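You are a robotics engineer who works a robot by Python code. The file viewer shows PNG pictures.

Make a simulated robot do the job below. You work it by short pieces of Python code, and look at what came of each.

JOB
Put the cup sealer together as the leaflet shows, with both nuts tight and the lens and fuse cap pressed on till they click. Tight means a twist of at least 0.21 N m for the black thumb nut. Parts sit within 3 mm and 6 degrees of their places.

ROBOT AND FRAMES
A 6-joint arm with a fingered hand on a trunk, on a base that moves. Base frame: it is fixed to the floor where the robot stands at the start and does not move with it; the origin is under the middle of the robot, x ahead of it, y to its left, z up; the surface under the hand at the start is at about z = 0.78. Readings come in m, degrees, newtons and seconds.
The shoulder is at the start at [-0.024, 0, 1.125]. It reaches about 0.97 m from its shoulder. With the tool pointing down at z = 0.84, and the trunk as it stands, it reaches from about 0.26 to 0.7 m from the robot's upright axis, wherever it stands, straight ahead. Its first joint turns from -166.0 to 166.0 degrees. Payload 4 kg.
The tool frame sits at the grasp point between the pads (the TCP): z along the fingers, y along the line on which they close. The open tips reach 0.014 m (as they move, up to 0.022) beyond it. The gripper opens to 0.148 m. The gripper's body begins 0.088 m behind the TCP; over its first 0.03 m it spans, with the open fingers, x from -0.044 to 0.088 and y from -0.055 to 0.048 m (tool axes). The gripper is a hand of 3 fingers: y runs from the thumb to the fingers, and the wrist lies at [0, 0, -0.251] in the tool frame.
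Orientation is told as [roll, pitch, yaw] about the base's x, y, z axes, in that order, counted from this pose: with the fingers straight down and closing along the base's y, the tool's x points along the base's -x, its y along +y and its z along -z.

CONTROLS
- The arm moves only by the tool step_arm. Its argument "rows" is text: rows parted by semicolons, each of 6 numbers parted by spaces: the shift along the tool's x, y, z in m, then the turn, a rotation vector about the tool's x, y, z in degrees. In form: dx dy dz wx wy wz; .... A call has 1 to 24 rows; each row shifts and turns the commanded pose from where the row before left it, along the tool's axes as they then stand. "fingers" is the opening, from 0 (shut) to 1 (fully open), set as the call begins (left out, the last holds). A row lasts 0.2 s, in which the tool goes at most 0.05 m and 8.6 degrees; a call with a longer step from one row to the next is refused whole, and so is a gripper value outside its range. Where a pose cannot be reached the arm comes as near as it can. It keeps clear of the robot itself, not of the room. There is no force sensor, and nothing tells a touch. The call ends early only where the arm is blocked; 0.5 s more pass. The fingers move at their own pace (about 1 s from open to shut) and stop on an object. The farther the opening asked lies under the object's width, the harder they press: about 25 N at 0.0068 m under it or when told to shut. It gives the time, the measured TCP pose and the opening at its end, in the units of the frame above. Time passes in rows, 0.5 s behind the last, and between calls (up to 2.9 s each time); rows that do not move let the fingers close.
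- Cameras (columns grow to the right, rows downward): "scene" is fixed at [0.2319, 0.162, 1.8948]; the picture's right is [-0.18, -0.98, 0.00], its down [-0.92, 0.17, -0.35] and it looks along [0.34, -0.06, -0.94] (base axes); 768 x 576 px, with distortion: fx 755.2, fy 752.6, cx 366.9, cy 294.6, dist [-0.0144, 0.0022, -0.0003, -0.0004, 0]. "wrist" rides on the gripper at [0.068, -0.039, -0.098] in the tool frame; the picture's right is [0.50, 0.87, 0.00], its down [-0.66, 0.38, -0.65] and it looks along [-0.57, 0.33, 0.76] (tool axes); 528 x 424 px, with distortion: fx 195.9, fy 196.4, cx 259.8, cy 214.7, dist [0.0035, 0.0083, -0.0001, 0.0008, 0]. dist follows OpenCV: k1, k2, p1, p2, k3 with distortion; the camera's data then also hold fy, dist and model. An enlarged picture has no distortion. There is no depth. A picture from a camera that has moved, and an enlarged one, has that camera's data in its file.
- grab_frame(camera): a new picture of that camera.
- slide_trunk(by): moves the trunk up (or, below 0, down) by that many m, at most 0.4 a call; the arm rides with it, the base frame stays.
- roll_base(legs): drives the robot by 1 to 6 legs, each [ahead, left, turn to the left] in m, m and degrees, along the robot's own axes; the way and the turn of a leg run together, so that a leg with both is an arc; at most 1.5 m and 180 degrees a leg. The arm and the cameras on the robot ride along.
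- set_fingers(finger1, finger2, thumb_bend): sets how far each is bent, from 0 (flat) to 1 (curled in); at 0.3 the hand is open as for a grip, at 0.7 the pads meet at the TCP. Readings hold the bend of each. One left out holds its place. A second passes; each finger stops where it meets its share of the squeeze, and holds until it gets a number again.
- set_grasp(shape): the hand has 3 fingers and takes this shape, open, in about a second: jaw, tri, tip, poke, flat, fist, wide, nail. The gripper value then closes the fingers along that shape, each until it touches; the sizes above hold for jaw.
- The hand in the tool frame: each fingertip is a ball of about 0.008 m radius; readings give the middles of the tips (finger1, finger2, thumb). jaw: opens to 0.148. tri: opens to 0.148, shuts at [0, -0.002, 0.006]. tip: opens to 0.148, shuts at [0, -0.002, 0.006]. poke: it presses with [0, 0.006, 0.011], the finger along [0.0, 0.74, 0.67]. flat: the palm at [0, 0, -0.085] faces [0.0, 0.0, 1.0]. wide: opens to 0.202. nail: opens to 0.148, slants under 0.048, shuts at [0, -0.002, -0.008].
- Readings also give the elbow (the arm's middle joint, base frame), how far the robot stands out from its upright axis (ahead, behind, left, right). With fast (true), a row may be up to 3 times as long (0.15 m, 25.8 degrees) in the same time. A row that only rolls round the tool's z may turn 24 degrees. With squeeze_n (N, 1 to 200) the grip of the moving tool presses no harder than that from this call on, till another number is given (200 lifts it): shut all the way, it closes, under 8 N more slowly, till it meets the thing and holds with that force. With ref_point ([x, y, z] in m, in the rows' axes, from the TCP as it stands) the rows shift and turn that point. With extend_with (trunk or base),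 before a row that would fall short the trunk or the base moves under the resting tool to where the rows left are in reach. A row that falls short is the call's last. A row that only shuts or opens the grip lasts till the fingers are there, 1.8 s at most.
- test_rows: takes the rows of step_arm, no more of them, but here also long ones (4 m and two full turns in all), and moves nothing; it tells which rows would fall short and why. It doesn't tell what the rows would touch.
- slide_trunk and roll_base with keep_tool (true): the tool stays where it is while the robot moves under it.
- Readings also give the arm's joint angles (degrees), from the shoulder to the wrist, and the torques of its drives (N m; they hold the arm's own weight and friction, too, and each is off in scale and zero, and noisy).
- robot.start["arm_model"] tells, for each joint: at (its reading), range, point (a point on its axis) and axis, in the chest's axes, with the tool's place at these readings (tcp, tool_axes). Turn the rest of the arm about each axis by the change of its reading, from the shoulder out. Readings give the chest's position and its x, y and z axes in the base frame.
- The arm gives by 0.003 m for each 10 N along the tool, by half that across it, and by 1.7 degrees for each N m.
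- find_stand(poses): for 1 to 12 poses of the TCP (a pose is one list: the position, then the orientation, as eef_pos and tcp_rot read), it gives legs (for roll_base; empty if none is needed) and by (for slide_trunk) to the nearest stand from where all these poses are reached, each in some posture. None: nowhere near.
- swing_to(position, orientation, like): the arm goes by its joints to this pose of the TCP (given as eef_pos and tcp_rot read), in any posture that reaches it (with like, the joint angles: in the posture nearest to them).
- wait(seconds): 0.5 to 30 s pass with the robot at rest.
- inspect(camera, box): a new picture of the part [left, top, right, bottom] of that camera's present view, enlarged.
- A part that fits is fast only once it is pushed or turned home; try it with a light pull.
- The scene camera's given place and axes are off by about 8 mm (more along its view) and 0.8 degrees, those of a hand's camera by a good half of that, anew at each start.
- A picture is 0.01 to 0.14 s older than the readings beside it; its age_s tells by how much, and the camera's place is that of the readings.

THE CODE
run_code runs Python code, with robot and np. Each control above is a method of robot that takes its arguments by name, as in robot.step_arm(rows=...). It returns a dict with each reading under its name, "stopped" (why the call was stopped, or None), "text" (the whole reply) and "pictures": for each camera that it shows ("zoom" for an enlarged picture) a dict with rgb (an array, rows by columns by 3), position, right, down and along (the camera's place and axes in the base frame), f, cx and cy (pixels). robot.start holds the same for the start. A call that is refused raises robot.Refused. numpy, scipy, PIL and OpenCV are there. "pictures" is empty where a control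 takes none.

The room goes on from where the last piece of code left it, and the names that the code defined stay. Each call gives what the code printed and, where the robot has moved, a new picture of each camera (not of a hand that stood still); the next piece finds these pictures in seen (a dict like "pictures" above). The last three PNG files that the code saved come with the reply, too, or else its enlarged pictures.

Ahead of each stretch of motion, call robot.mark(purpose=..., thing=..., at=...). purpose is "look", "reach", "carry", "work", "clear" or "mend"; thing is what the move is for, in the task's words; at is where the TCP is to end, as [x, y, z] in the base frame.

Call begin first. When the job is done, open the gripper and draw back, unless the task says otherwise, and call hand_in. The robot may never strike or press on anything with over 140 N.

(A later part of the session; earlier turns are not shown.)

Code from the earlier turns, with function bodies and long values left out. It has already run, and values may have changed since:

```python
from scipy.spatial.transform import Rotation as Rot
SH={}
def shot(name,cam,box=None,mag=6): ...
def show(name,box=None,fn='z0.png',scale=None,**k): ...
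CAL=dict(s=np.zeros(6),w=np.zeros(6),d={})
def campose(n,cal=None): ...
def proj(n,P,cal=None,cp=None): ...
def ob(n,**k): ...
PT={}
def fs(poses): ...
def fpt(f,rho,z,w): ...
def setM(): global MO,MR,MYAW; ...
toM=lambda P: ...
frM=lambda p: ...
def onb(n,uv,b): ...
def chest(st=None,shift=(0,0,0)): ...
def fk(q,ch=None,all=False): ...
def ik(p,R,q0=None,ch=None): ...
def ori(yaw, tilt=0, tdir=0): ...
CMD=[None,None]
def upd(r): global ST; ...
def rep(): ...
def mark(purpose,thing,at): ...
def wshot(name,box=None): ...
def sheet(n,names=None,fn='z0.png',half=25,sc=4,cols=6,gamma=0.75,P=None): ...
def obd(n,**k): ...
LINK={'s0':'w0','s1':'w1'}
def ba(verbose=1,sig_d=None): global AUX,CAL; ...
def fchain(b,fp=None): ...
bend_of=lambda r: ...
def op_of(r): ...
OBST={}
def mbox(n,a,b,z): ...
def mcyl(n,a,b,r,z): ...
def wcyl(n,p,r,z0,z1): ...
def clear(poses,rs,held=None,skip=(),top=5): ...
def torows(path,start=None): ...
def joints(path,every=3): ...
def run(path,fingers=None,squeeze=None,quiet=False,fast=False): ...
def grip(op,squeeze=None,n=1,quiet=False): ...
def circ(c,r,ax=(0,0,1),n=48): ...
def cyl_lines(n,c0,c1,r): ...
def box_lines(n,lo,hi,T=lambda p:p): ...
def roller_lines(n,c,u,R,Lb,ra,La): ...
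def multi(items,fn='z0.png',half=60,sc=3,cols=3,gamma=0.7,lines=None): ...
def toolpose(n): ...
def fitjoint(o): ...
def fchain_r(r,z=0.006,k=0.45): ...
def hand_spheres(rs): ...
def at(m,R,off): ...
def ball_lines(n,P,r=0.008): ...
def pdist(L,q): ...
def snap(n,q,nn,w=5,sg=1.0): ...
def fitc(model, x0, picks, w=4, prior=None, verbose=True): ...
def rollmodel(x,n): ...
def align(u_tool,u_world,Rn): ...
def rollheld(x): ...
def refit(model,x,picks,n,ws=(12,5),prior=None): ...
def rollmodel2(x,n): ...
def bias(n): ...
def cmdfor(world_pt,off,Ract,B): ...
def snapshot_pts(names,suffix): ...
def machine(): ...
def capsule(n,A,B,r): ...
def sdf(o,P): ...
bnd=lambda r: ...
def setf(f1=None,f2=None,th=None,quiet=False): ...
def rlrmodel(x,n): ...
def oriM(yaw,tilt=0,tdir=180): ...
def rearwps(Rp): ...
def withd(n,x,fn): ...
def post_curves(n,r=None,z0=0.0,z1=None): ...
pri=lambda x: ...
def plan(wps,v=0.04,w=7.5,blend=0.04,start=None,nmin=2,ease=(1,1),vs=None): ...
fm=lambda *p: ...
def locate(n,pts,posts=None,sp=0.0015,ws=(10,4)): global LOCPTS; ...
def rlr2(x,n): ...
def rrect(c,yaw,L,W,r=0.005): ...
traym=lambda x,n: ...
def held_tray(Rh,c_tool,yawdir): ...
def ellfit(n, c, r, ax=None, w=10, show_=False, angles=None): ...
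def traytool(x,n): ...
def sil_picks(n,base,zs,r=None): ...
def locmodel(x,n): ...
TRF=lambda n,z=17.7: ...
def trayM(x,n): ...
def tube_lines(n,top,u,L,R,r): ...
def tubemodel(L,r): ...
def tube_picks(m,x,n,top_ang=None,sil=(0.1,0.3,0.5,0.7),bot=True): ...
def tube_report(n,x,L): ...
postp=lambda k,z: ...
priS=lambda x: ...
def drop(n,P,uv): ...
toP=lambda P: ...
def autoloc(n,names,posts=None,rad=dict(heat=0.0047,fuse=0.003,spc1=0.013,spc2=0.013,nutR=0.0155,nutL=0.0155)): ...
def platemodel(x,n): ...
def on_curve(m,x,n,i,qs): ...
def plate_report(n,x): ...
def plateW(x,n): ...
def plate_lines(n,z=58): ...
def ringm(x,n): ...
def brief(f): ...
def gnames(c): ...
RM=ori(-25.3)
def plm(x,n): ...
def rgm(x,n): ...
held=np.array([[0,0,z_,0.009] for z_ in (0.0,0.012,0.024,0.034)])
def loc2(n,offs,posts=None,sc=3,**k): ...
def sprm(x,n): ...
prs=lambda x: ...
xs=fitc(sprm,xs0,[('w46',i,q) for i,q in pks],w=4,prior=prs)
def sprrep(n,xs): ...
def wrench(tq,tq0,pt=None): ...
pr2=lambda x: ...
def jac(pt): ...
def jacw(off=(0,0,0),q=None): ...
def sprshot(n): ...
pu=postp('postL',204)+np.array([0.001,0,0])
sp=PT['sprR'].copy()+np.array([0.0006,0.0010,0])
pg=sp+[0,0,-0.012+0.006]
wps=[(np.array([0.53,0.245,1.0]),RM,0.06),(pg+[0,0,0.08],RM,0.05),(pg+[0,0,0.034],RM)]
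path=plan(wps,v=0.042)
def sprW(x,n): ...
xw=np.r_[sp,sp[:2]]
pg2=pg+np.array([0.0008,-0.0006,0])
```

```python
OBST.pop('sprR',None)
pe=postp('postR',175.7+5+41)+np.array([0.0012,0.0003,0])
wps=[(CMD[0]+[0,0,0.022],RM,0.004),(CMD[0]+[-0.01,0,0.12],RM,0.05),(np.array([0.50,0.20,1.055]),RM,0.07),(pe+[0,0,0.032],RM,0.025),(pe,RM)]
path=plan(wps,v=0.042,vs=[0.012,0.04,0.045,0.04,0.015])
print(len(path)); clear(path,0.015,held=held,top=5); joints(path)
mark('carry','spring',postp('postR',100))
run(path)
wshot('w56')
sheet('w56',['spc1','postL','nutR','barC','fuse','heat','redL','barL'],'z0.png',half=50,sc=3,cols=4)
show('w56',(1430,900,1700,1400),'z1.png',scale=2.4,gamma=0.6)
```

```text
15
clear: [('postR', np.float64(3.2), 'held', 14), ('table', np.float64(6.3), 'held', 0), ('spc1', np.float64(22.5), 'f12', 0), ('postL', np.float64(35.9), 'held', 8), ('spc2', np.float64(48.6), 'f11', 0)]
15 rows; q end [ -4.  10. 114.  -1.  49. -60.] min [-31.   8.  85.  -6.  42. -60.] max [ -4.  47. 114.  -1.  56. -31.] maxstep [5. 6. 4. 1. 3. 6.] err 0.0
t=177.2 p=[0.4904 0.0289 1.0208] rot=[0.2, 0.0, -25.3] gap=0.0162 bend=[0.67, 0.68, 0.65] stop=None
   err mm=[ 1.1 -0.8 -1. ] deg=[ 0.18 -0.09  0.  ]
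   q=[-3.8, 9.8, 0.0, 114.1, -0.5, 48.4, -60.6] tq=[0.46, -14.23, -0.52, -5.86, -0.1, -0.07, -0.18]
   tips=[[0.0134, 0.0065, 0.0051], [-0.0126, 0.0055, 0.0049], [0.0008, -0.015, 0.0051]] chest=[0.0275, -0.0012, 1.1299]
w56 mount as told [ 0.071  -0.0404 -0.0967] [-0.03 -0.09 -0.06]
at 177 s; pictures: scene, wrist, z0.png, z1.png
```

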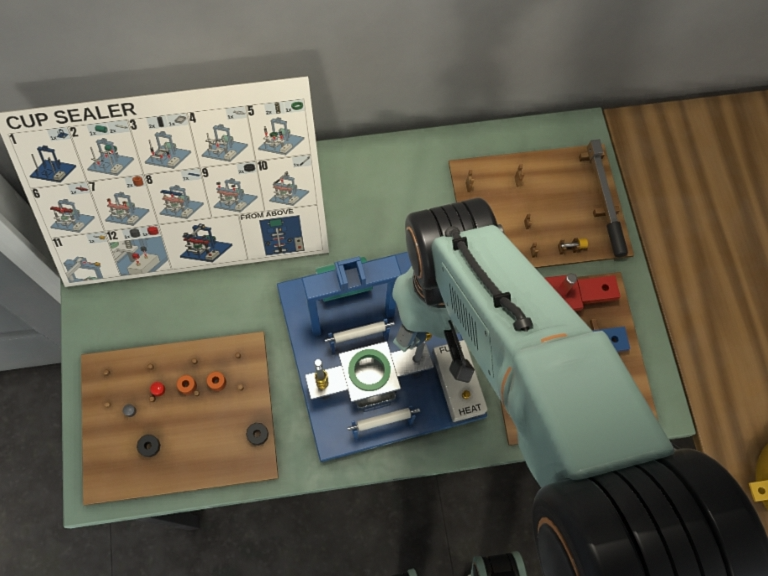

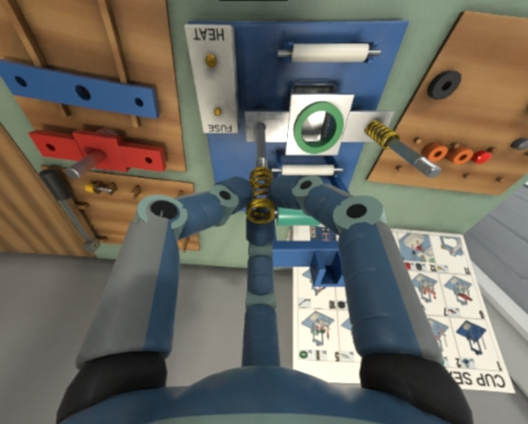

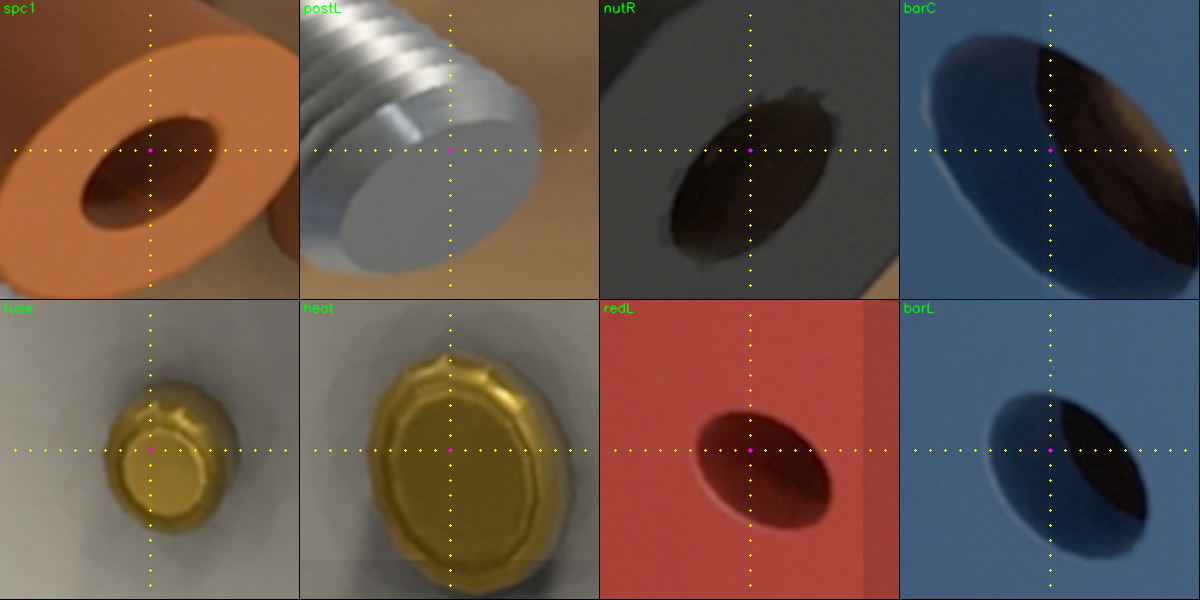

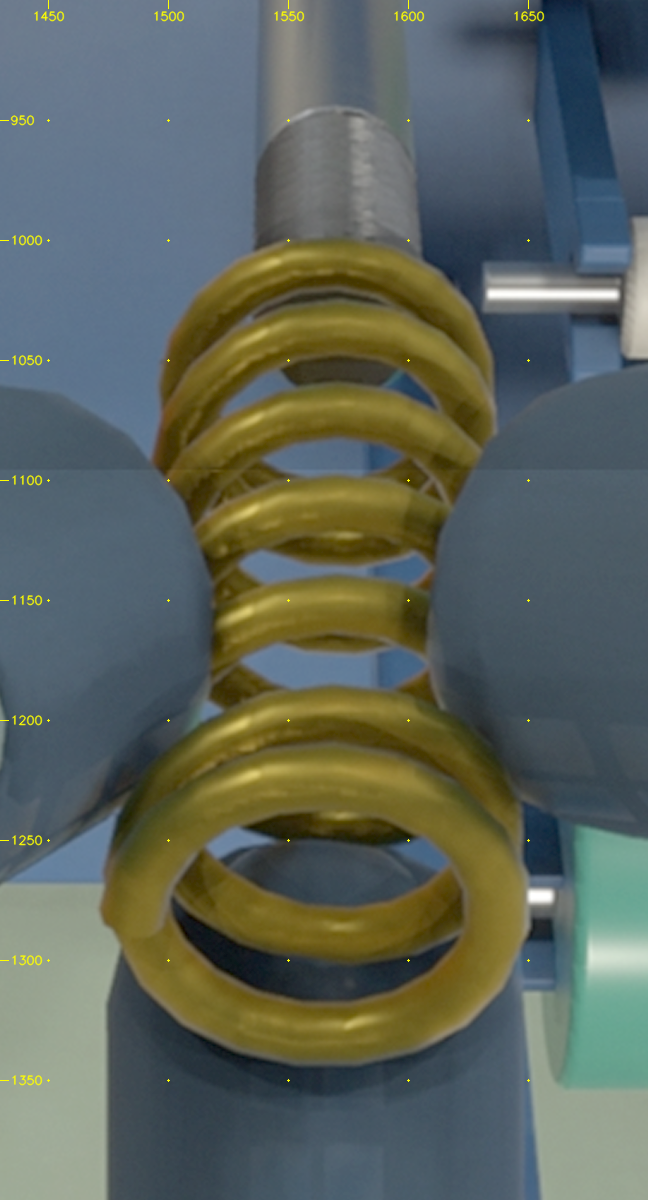

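```python
loc2('w56',dict(spc1=(0,22),postL=(-13,46),nutR=(2,29),barC=(12,23),fuse=(15,22),heat=(14,30),redL=(14,20),barL=(18,25)),posts=[[115,125,135,145,152],[75,90,105,120,135,150]],ws=(5,3))
pks=[(0,(1650,1275)),(0,(1562,1344)),(0,(1505,1326)),(0,(1620,1325)),(0,(1563,1209)),(0,(1510,1225)),(0,(1618,1226)),(1,(1562,1316)),(1,(1563,1237)),(1,(1624,1278)),(2,(1566,999)),(2,(1520,1016)),(2,(1613,1015)),(2,(1497,1060)),(2,(1635,1058)),(3,(1566,1021))]
pr3=lambda x:np.r_[(x[5]-xs[5])/0.00002,(x[7]-xs[7])/0.00003,(x[6]-0.0439)/0.0004,(x[2]+x[6]+x[7]-0.0410)/0.0006]
xs5=fitc(sprm,np.r_[0,0,-0.0045,0,0,xs[5:]],[('w56',i,q) for i,q in pks],w=3,prior=pr3)
sprrep('w56',xs5); print(toM(toolpose('w56')[0])*1e3, toM(PT['postR'])*1e3)
show('w56',(1430,900,1700,1400),'z1.png',scale=2.4,gamma=0.6,lines=sprm(xs5,'w56')+post_curves('w56')[4:]+[proj('w56',circ(postp('postR',156),0.005))])
```

```text
fit [-2.25 -0.58 -0.32 -0.72 -3.22  0.86  4.94] sd [0.12 0.09 0.13 0.51 0.8  0.37 0.03] 
  res [-0.6  0.2  0.2  0.8 -0.5  0.1  1.7 -0.2 -0.9  1.  -0.5  1.3 -0.5 -1.3 -0.8 -0.5  0.3  0.7  0.3  0.5 -0.   0.5 -0.8  1.2  0.5 -0.8  0.   0.3  0.   0.3  0.
  0.   0.  -0.2  0.3  0.   0.3 -0.7 -1.5 -0.4 -0.2 -0.3 -1.2  0.3 -0.3]
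bias vs cmd [-1.18 -1.39 -1.29] [ 0.14 -0.27  0.05]
fit [-1.27  0.54 -3.17  0.28  0.37  7.63 43.26  1.43] sd [0.39 0.28 0.51 0.37 0.28 0.02 0.58 0.03] 
  res [ 0.5  0.2 -0.3  0.  -1.2  3.3 -0.8  1.2  1.8  0.5  1.6  1.5 -0.7 -2.  -0.2 -1.7 -0.2  0.4 -1.6  0.9]
bottom [  0.08 -70.5  179.12] top [  1.29 -71.22 223.58]
[ -0.0661 -71.0485 220.4039] [  0.     -69.9626 175.6141]
at 177 s; pictures: z1.png
```

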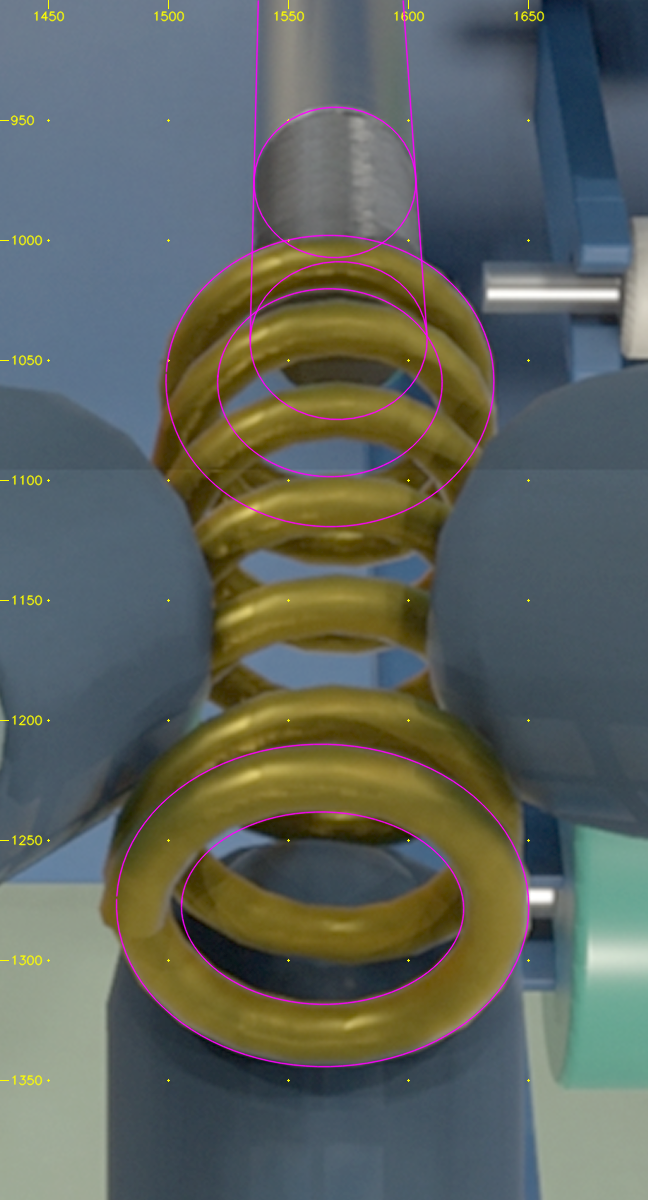

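```python
c0=CMD[0].copy()
run(plan([(c0+[0,0.0001,-0.007],RM,0.002),(c0+[0,0.0001,-0.0205],RM)],v=0.007,vs=[0.004,0.007]))
wshot('w57',box=(0,0,528,330))
sheet('w57',['spc1','postL','nutR','barC','fuse','heat','redL','barL'],'z0.png',half=50,sc=3,cols=4)
show('w57',(1430,900,1700,1400),'z1.png',scale=2.4,gamma=0.6,lines=sprm(xs5,'w57'))
```

```text
t=178.7 p=[0.4884 0.0283 1.0014] rot=[0.2, 0.0, -25.3] gap=0.0158 bend=[0.67, 0.67, 0.65] stop=None
   err mm=[-0.9 -1.5  0.1] deg=[ 0.18 -0.09  0.  ]
   q=[-3.9, 11.5, 0.0, 115.4, -0.5, 45.3, -60.4] tq=[0.71, -14.52, -0.39, -5.16, -0.13, -0.02, -0.24]
   tips=[[0.0134, 0.0065, 0.0051], [-0.0126, 0.0055, 0.0049], [0.0008, -0.015, 0.0051]] chest=[0.0276, -0.0012, 1.1299]
w57 mount as told [ 0.0703 -0.0386 -0.0977] [ 0.01 -0.02 -0.12]
at 179 s; pictures: scene, wrist, z0.png, z1.png
```

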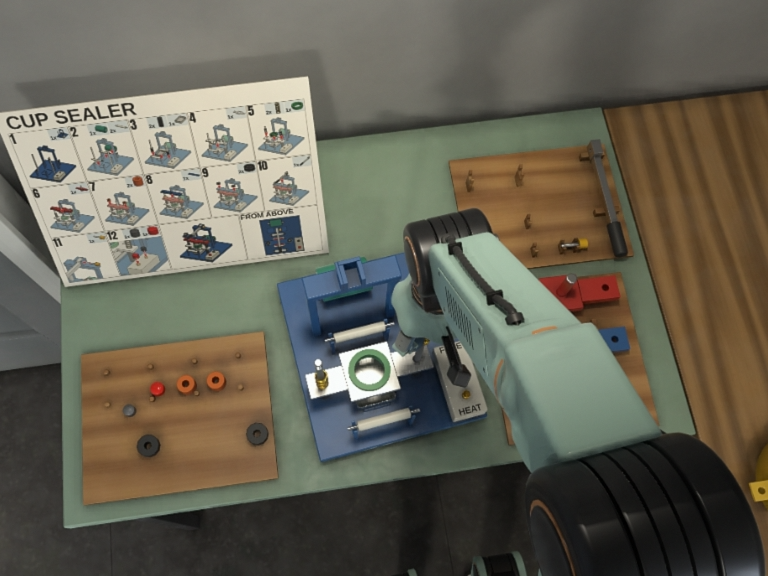

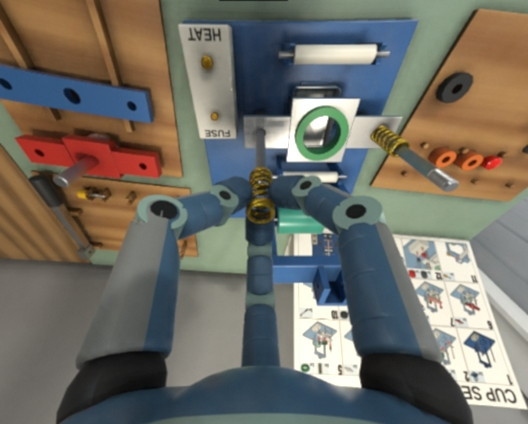

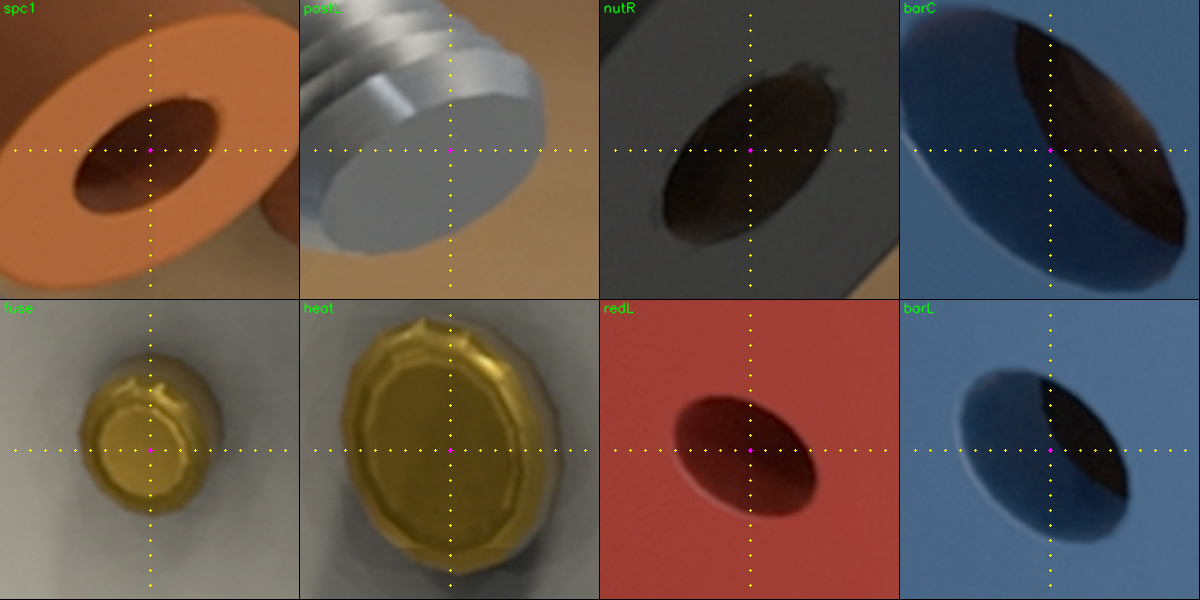

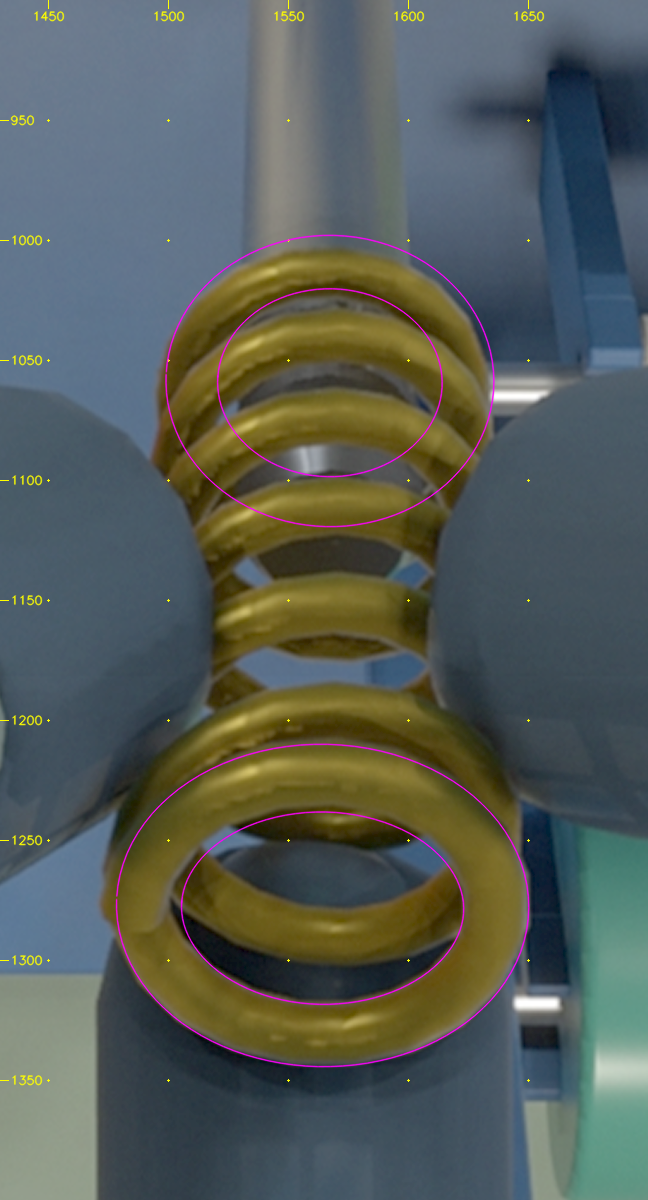

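```python
loc2('w57',dict(spc1=(-4,5),postL=(-21,23),nutR=(1,8),barC=(-8,-1),fuse=(-7,1),heat=(-10,2),redL=(-5,6),barL=(-6,6)),posts=[[115,125,135,145,152],[75,90,105,120,135]],ws=(5,3))
sprrep('w57',xs5); print(toM(toolpose('w57')[0])*1e3)
```

```text
fit [-0.77  0.77 -0.36 -1.3  -2.8   0.6   4.95] sd [0.11 0.08 0.1  0.46 0.76 0.37 0.03] 
  res [-0.3  0.3  0.2  0.3 -0.5  0.3  0.3  0.7 -1.   1.   0.4  1.4 -0.1 -1.6 -0.5 -1.2  0.5  1.2  0.5  1.  -0.   1.2  0.7 -0.  -0.8 -3.1 -0.3 -0.3  2.  -0.  -0.5
  0.5 -0.3 -0.3 -0.3 -0.  -0.5  0.5 -0.2 -0.5 -1.1  0.2 -0.1]
bias vs cmd [-1.7  -0.73 -0.23] [ 0.11 -0.25  0.03]
bottom [ -0.39 -69.73 159.68] top [  0.83 -70.42 204.14]
[ -0.5216 -70.2525 200.9631]
at 179 s; pictures: none, as the robot has not moved
```

```python
c0=CMD[0].copy()
d_=MR@np.array([0.0016,0.0,0])
run(plan([(c0+d_+[0,0,-0.0015],RM,0.0005),(c0+d_+[0,0,-0.009],RM)],v=0.003))
wshot('w58',box=(130,60,400,330))
show('w58',(1430,900,1700,1400),'z1.png',scale=2.4,gamma=0.6,lines=sprm(xs5,'w58'))
```

```text
t=180.0 p=[0.4901 0.03   0.9918] rot=[0.2, 0.0, -25.3] gap=0.0157 bend=[0.67, 0.67, 0.65] stop=None
   err mm=[-0.8  0.1 -0.5] deg=[ 0.18 -0.09  0.  ]
   q=[-4.0, 12.6, 0.0, 115.5, -0.6, 44.1, -60.3] tq=[0.35, -14.83, -0.47, -5.65, -0.1, -0.1, -0.24]
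   tips=[[0.0134, 0.0065, 0.0051], [-0.0126, 0.0055, 0.0049], [0.0008, -0.015, 0.0051]] chest=[0.0274, -0.0012, 1.1299]
w58 mount as told [ 0.0695 -0.0397 -0.0984] [ 0.11 -0.01 -0.03]
at 180 s; pictures: scene, wrist, z1.png
```

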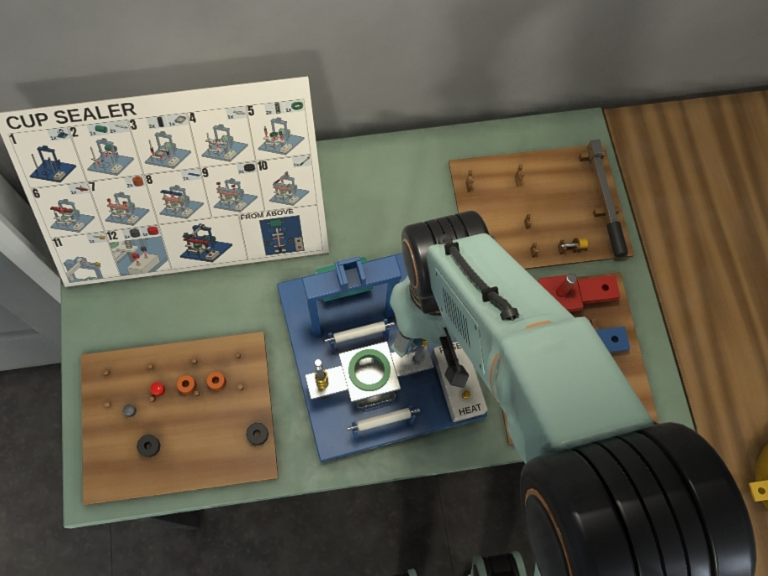

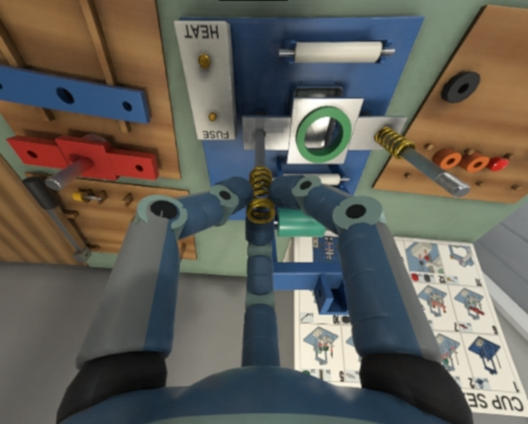

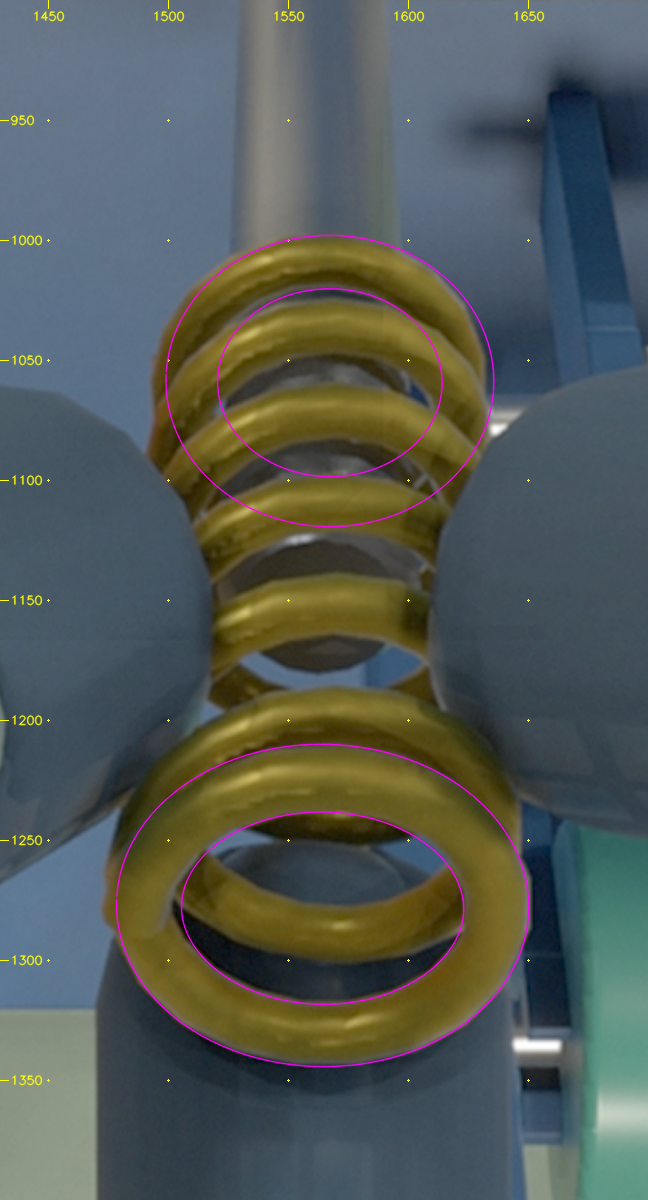

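```python
c0=CMD[0].copy()
path=plan([(c0+[-0.0004,-0.0002,-0.03],RM,0.003),(c0+[-0.0006,-0.0003,-0.0915],RM)],v=0.02,vs=[0.012,0.02])
clear(path,0.015,skip=('postR',)); print(len(path))
run(path)
wshot('w59',box=(130,60,400,330))
show('w59',(1400,900,1800,1450),'z1.png',scale=1.6,gamma=0.6)
```

```text
clear: [('beam', np.float64(26.4), 'f20', 4), ('plateW', np.float64(28.7), 'f12', 7), ('ring', np.float64(29.8), 'f12', 7), ('legR', np.float64(33.5), 'f20', 5), ('plateS', np.float64(34.4), 'f12', 7)]
8
t=182.0 p=[0.4906 0.028  0.9   ] rot=[0.2, 0.0, -25.3] gap=0.0153 bend=[0.66, 0.67, 0.66] stop=None
   err mm=[ 0.3 -1.6 -0.8] deg=[ 0.18 -0.09  0.  ]
   q=[-3.8, 23.0, 0.0, 118.5, -0.7, 30.9, -60.4] tq=[0.53, -17.37, -0.45, -4.54, -0.2, -0.31, -0.19]
   tips=[[0.0134, 0.0065, 0.0051], [-0.0118, 0.0069, 0.0059], [0.0008, -0.015, 0.0051]] chest=[0.0276, -0.0012, 1.1299]
w59 mount as told [ 0.0698 -0.0384 -0.098 ] [ 0.07 -0.06 -0.05]
at 182 s; pictures: scene, wrist, z1.png
```

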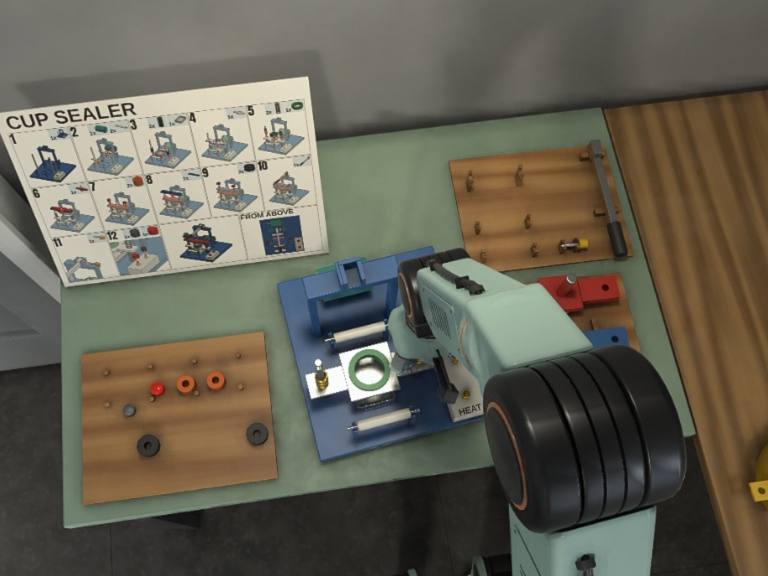

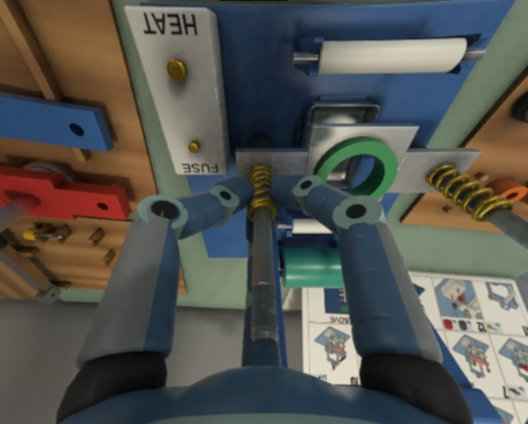

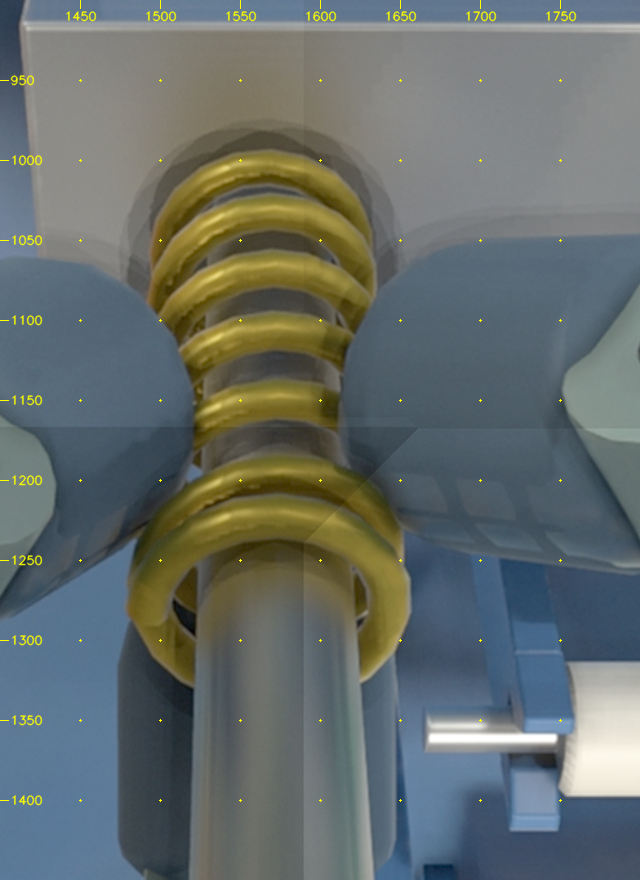

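```python
pu=postp('postR',204)+np.array([0.001,0,0])
mark('clear','spring',pu)
run([tuple(CMD)]*1+plan([(CMD[0]+[0,0,0.02],CMD[1],0.005),(pu,RM)],v=0.035,vs=[0.015,0.035]),fingers=op_of(0.024))
wshot('w60'); shot('s60','scene'); LINK['s60']='w60'
mcyl('sprRm',0,-70,9,(58,105))
show('w60',(0,300,2000,1500),'z0.png',scale=0.75,gamma=0.7,lines=cyl_lines('w60',postp('postR',58),postp('postR',104.7),0.009))
show('s39',(2930,1580,3830,2250),'z1.png',scale=1.6,gamma=0.7)
```

```text
t=184.4 p=[0.4871 0.031  1.0052] rot=[0.2, -0.1, -25.3] gap=0.033 bend=[0.62, 0.61, 0.61] stop=None
   err mm=[-2.   1.6  1.1] deg=[ 0.14 -0.18  0.  ]
   q=[-4.1, 11.0, 0.0, 115.3, -0.6, 45.9, -60.3] tq=[0.64, -14.11, -0.43, -6.1, -0.05, 0.0, -0.25]
   tips=[[0.0218, 0.0126, 0.0064], [-0.0211, 0.0121, 0.0058], [0.0002, -0.024, 0.0058]] chest=[0.0274, -0.0012, 1.1299]
w60 mount as told [ 0.0697 -0.04   -0.0977] [0.07 0.05 0.  ]
at 184 s; pictures: scene, wrist, z0.png, z1.png
```

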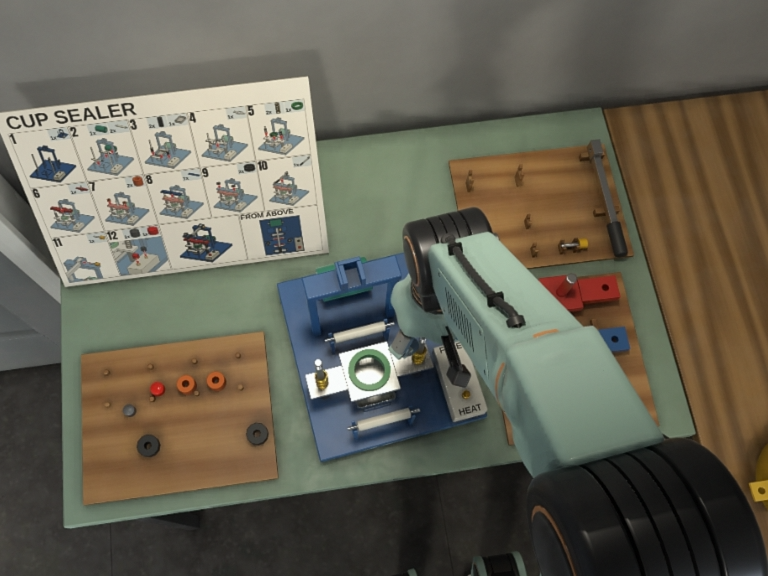

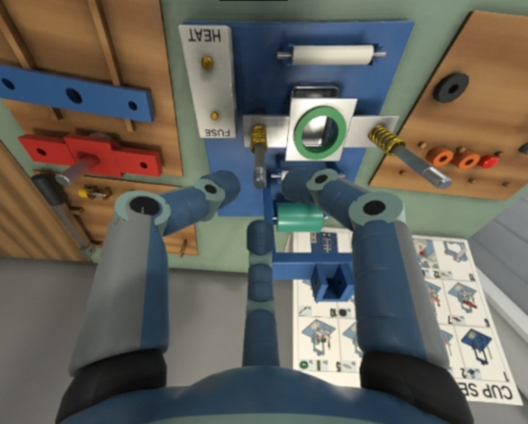

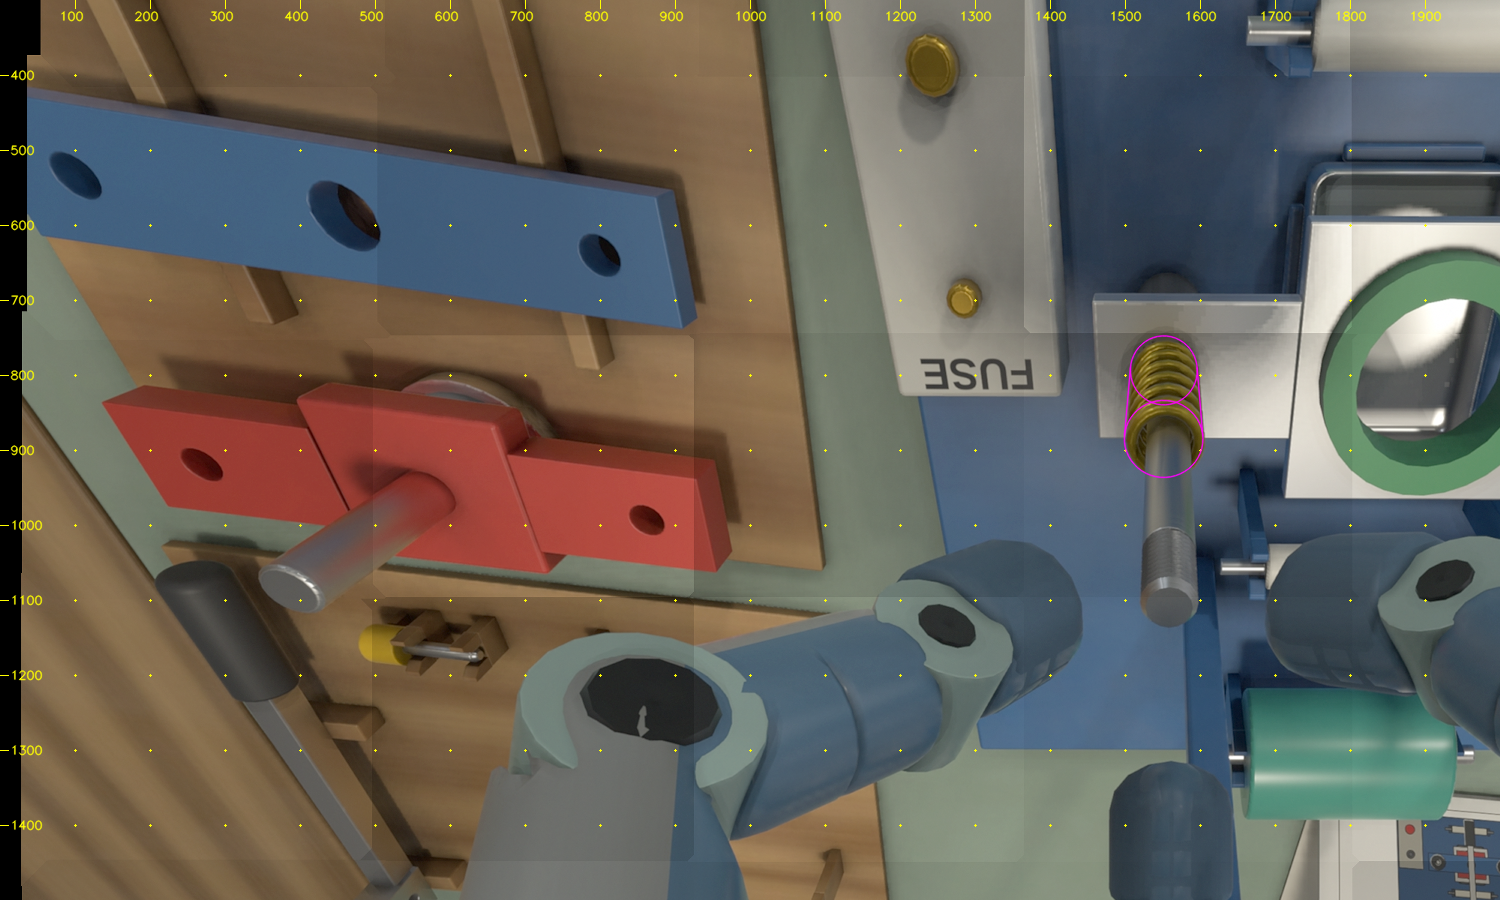

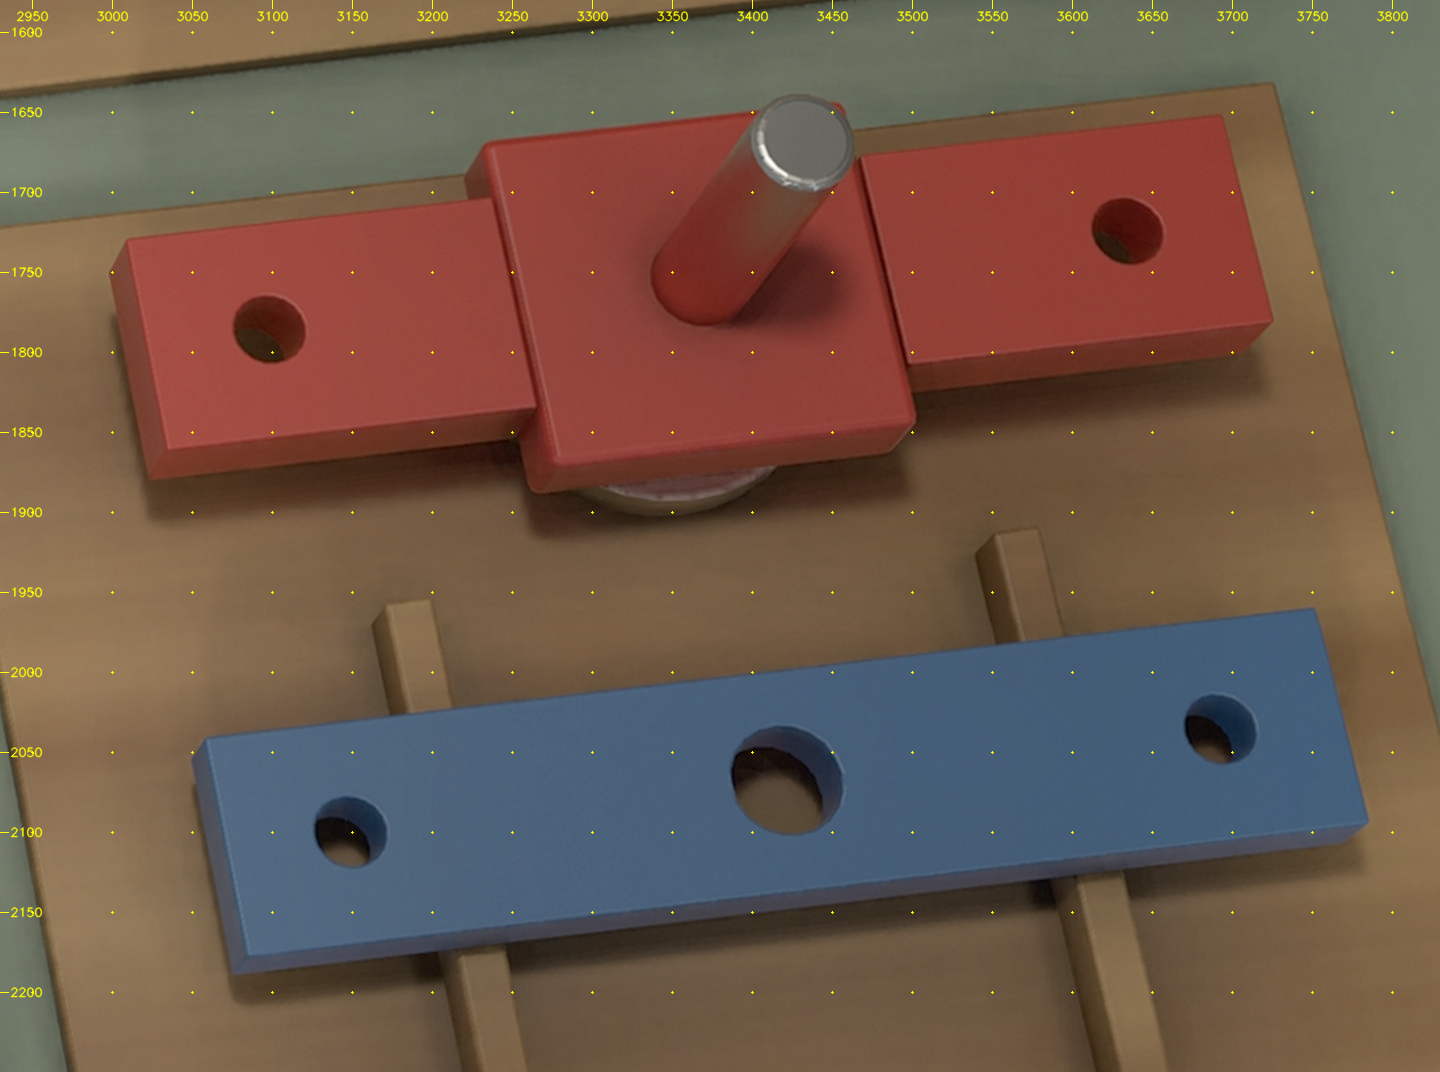

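```python
sheet('w60',['spc1','postL','nutR','postR','fuse','heat','redL','barL','redR','barR','plun','barC'],'z0.png',half=50,sc=3,cols=4)
show('w60',(100,760,1020,1140),'z1.png',scale=1.6,gamma=0.7)
print(CAL.keys(), CAL['s'], CAL['w'])
```

```text
dict_keys(['s', 'w', 'd']) [-0.003  -0.0009  0.0121 -0.0079  0.0143 -0.0025] [-0.0031 -0.0001  0.0016 -0.001   0.0025 -0.0028]
at 184 s; pictures: z0.png, z1.png
```

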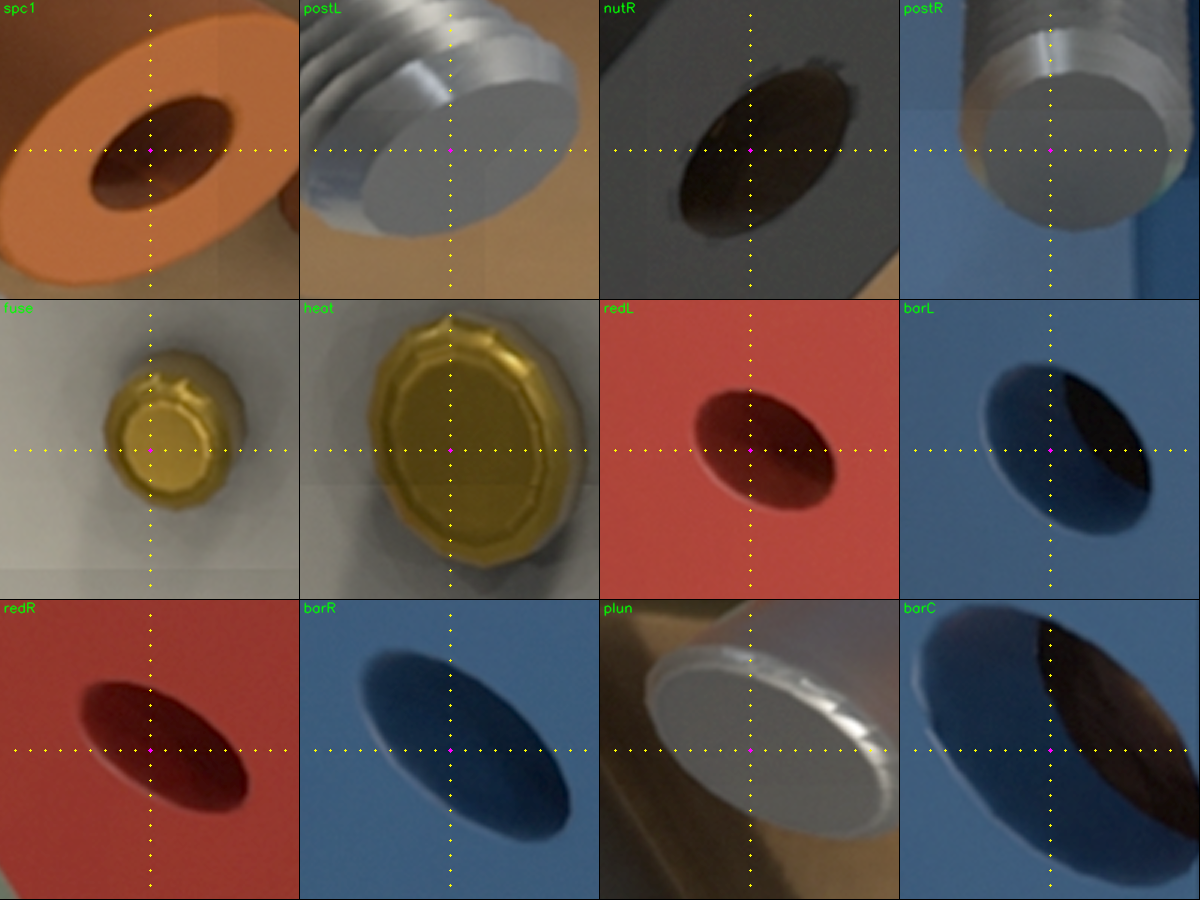

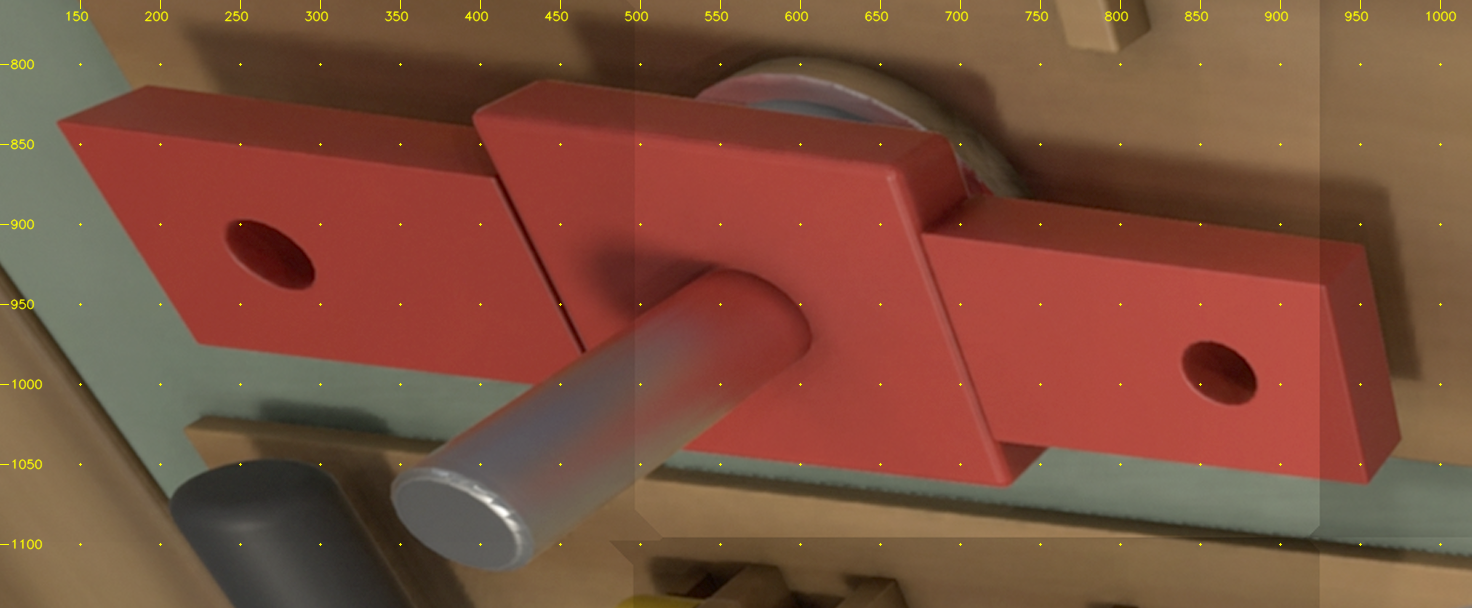

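```python
loc2('w60',dict(spc1=(12,3),postL=(18,9),nutR=(15,2),postR=(26,2),fuse=(16,-4),heat=(15,-6),redL=(15,0),barL=(18,-1),redR=(14,-3),barR=(15,-4),plun=(18,-3)),posts=[[115,125,135,145,152],[115,125,135,145,152]],ws=(5,3))
def seg(n,p,q): return proj(n,np.array([p,q]))
def head_curves(n,T,g):
    w,l,t,h,rh,rp,zp=g
    o=[seg(n,T(-w,-l,0),T(-w,l,0)),seg(n,T(w,-l,0),T(w,l,0)),seg(n,T(-w,l,0),T(w,l,0)),seg(n,T(-w,-l,0),T(w,-l,0)),   #0-3 wing top
       seg(n,T(-w,-l,-t),T(-w,l,-t)),seg(n,T(-w,l,-t),T(w,l,-t)),seg(n,T(-w,-l,-t),T(w,-l,-t))]  #4-6 wing bottom
    u=T(0,0,1)-T(0,0,0)
    o+=[proj(n,circ(T(0,0.07,0),rh,u)),proj(n,circ(T(0,-0.07,0),rh,u))] #7,8
    o+=cyl_lines(n,T(0,0,0),T(0,0,zp-0.001),rp)  #9 base,10 top,11,12 sil
    o+=[seg(n,T(-h,-h,0),T(-h,h,0)),seg(n,T(h,-h,0),T(h,h,0)),seg(n,T(-h,-h,-t),T(-h,h,-t))] #13,14,15
    o+=[proj(n,circ(T(0,0.07,-t),rh,u)),proj(n,circ(T(0,-0.07,-t),rh,u))] #16,17
    return o
def headW(x,n):
    Rz=Rot.from_rotvec([0,0,x[3]/0.07]).as_matrix()
    return head_curves(n,lambda a,b,z: x[:3]+Rz@np.array([a,b,z]),x[4:11])
xh=np.r_[(PT['redL']+PT['redR'])/2,np.radians(-3.2)*0.07,0.018,0.0897,0.016,0.028,0.0057,0.008,0.063]
pk=[('w60',0,(200,843)),('w60',0,(380,867)),('w60',0,(720,911)),('w60',0,(900,935)),('w60',1,(260,979)),('w60',1,(400,996)),('w60',1,(790,1044)),('w60',1,(920,1059)),('w60',2,(935,970)),('w60',2,(948,1030)),('w60',3,(160,873)),('w60',3,(205,945)),
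('w60',4,(230,818)),('w60',4,(370,835)),('w60',4,(760,887)),('w60',4,(920,908)),('w60',5,(958,940)),('w60',5,(970,1000)),('w60',11,(420,1030)),('w60',11,(500,968)),('w60',12,(480,1073)),('w60',12,(560,1015)),('w60',15,(480,814)),('w60',15,(660,838)),
('s39',0,(3080,1856)),('s39',0,(3230,1838)),('s39',0,(3540,1803)),('s39',0,(3690,1785)),('s39',1,(3050,1725)),('s39',1,(3200,1708)),('s39',1,(3500,1675)),('s39',1,(3660,1656)),('s39',2,(3015,1760)),('s39',2,(3029,1830)),('s39',3,(3701,1685)),('s39',3,(3718,1750)),
('s39',4,(3070,1875)),('s39',4,(3220,1857)),('s39',4,(3540,1820)),('s39',4,(3680,1803)),('s39',5,(3003,1780)),('s39',5,(3017,1850)),('s39',15,(3300,1885)),('s39',15,(3460,1867)),('s39',14,(3290,1662)),('s39',14,(3380,1652))]
M_={n:headW(xh,n) for n in ('w60','s39')}
print([ (len(c)) for c in M_['w60']])
for n in M_:
    for i in (7,8): pk+=[(n,i,tuple(M_[n][i][j])) for j in range(0,48,6)]
# pick the nearer silhouette
pk=[(n,(i if i not in (11,12) else min((11,12),key=lambda j:abs(pdist(M_[n][j],np.array(q,float))[0]))),q) for n,i,q in pk]
xh=fitc(headW,xh,pk,w=4,prior=lambda x:np.r_[(x[10]-0.063)/0.0003])
print(np.degrees(xh[3]/0.07))
show('w60',(100,760,1020,1140),'z1.png',scale=1.6,gamma=0.7,lines=headW(xh,'w60'))
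show('s39',(2960,1600,3760,1930),'z0.png',scale=1.8,gamma=0.7,lines=headW(xh,'s39'))
```

```text
fit [-0.33 -1.01  0.09 -0.39 -2.09  0.92  4.95] sd [0.09 0.06 0.09 0.33 0.68 0.27 0.03] 
  res [-0.6  0.2 -0.2 -0.2 -0.2  0.4 -0.5  1.2 -0.5  1.2  0.9  2.5 -0.5 -1.4 -0.7 -0.7  0.2 -0.6  0.5 -0.3 -0.3  0.4  0.7  1.1  0.4  0.8 -0.1  1.4  0.4 -0.1 -1.1
 -0.1  0.5 -0.9  0.2  0.1  0.2  0.4  0.2 -0.6  0.2 -0.7 -0.2 -0.7  0.1 -0.1 -0.8  0.4  0. ]
bias vs cmd [-2.35  0.59  1.21] [ 0.12 -0.3   0.05]
[2, 2, 2, 2, 2, 2, 2, 49, 49, 49, 49, 2, 2, 2, 2, 2, 49, 49]
fit [ 560.6  -213.8   822.74   -4.09   17.88   89.73   15.69   27.47    5.61    7.17   63.  ] sd [0.09 0.13 0.19 0.05 0.08 0.1  0.27 0.14 0.06 0.14 0.3 ] 
  res [-0.4 -0.8 -0.9 -1.  -0.8 -0.6 -0.5 -0.6  0.3  0.3  0.4  0.3  0.3 -0.2 -0.4 -0.   0.1  1.1 -9.3 -0.1 -0.3 -2.5 -0.3 -4.5  0.3  0.3  0.1  0.3  0.6  0.6  0.2
  0.6 -0.   0.  -0.3 -0.4  0.4  0.4  0.2  0.6 -5.  -0.6  0.7  0.2 -0.4 -0.1 -1.2 -0.4  0.1  1.   0.9  0.1 -0.4 -1.3 -0.6 -0.1  0.3  0.3  0.1 -0.8 -0.5 -1.4
  0.3  0.  -0.2  0.4  0.5  0.4  0.3  0.7  0.8  0.4 -0.3 -0.7 -0.8 -0.6  0.4  1.  -0. ]
-3.3449725095239273
at 184 s; pictures: z1.png, z0.png
```

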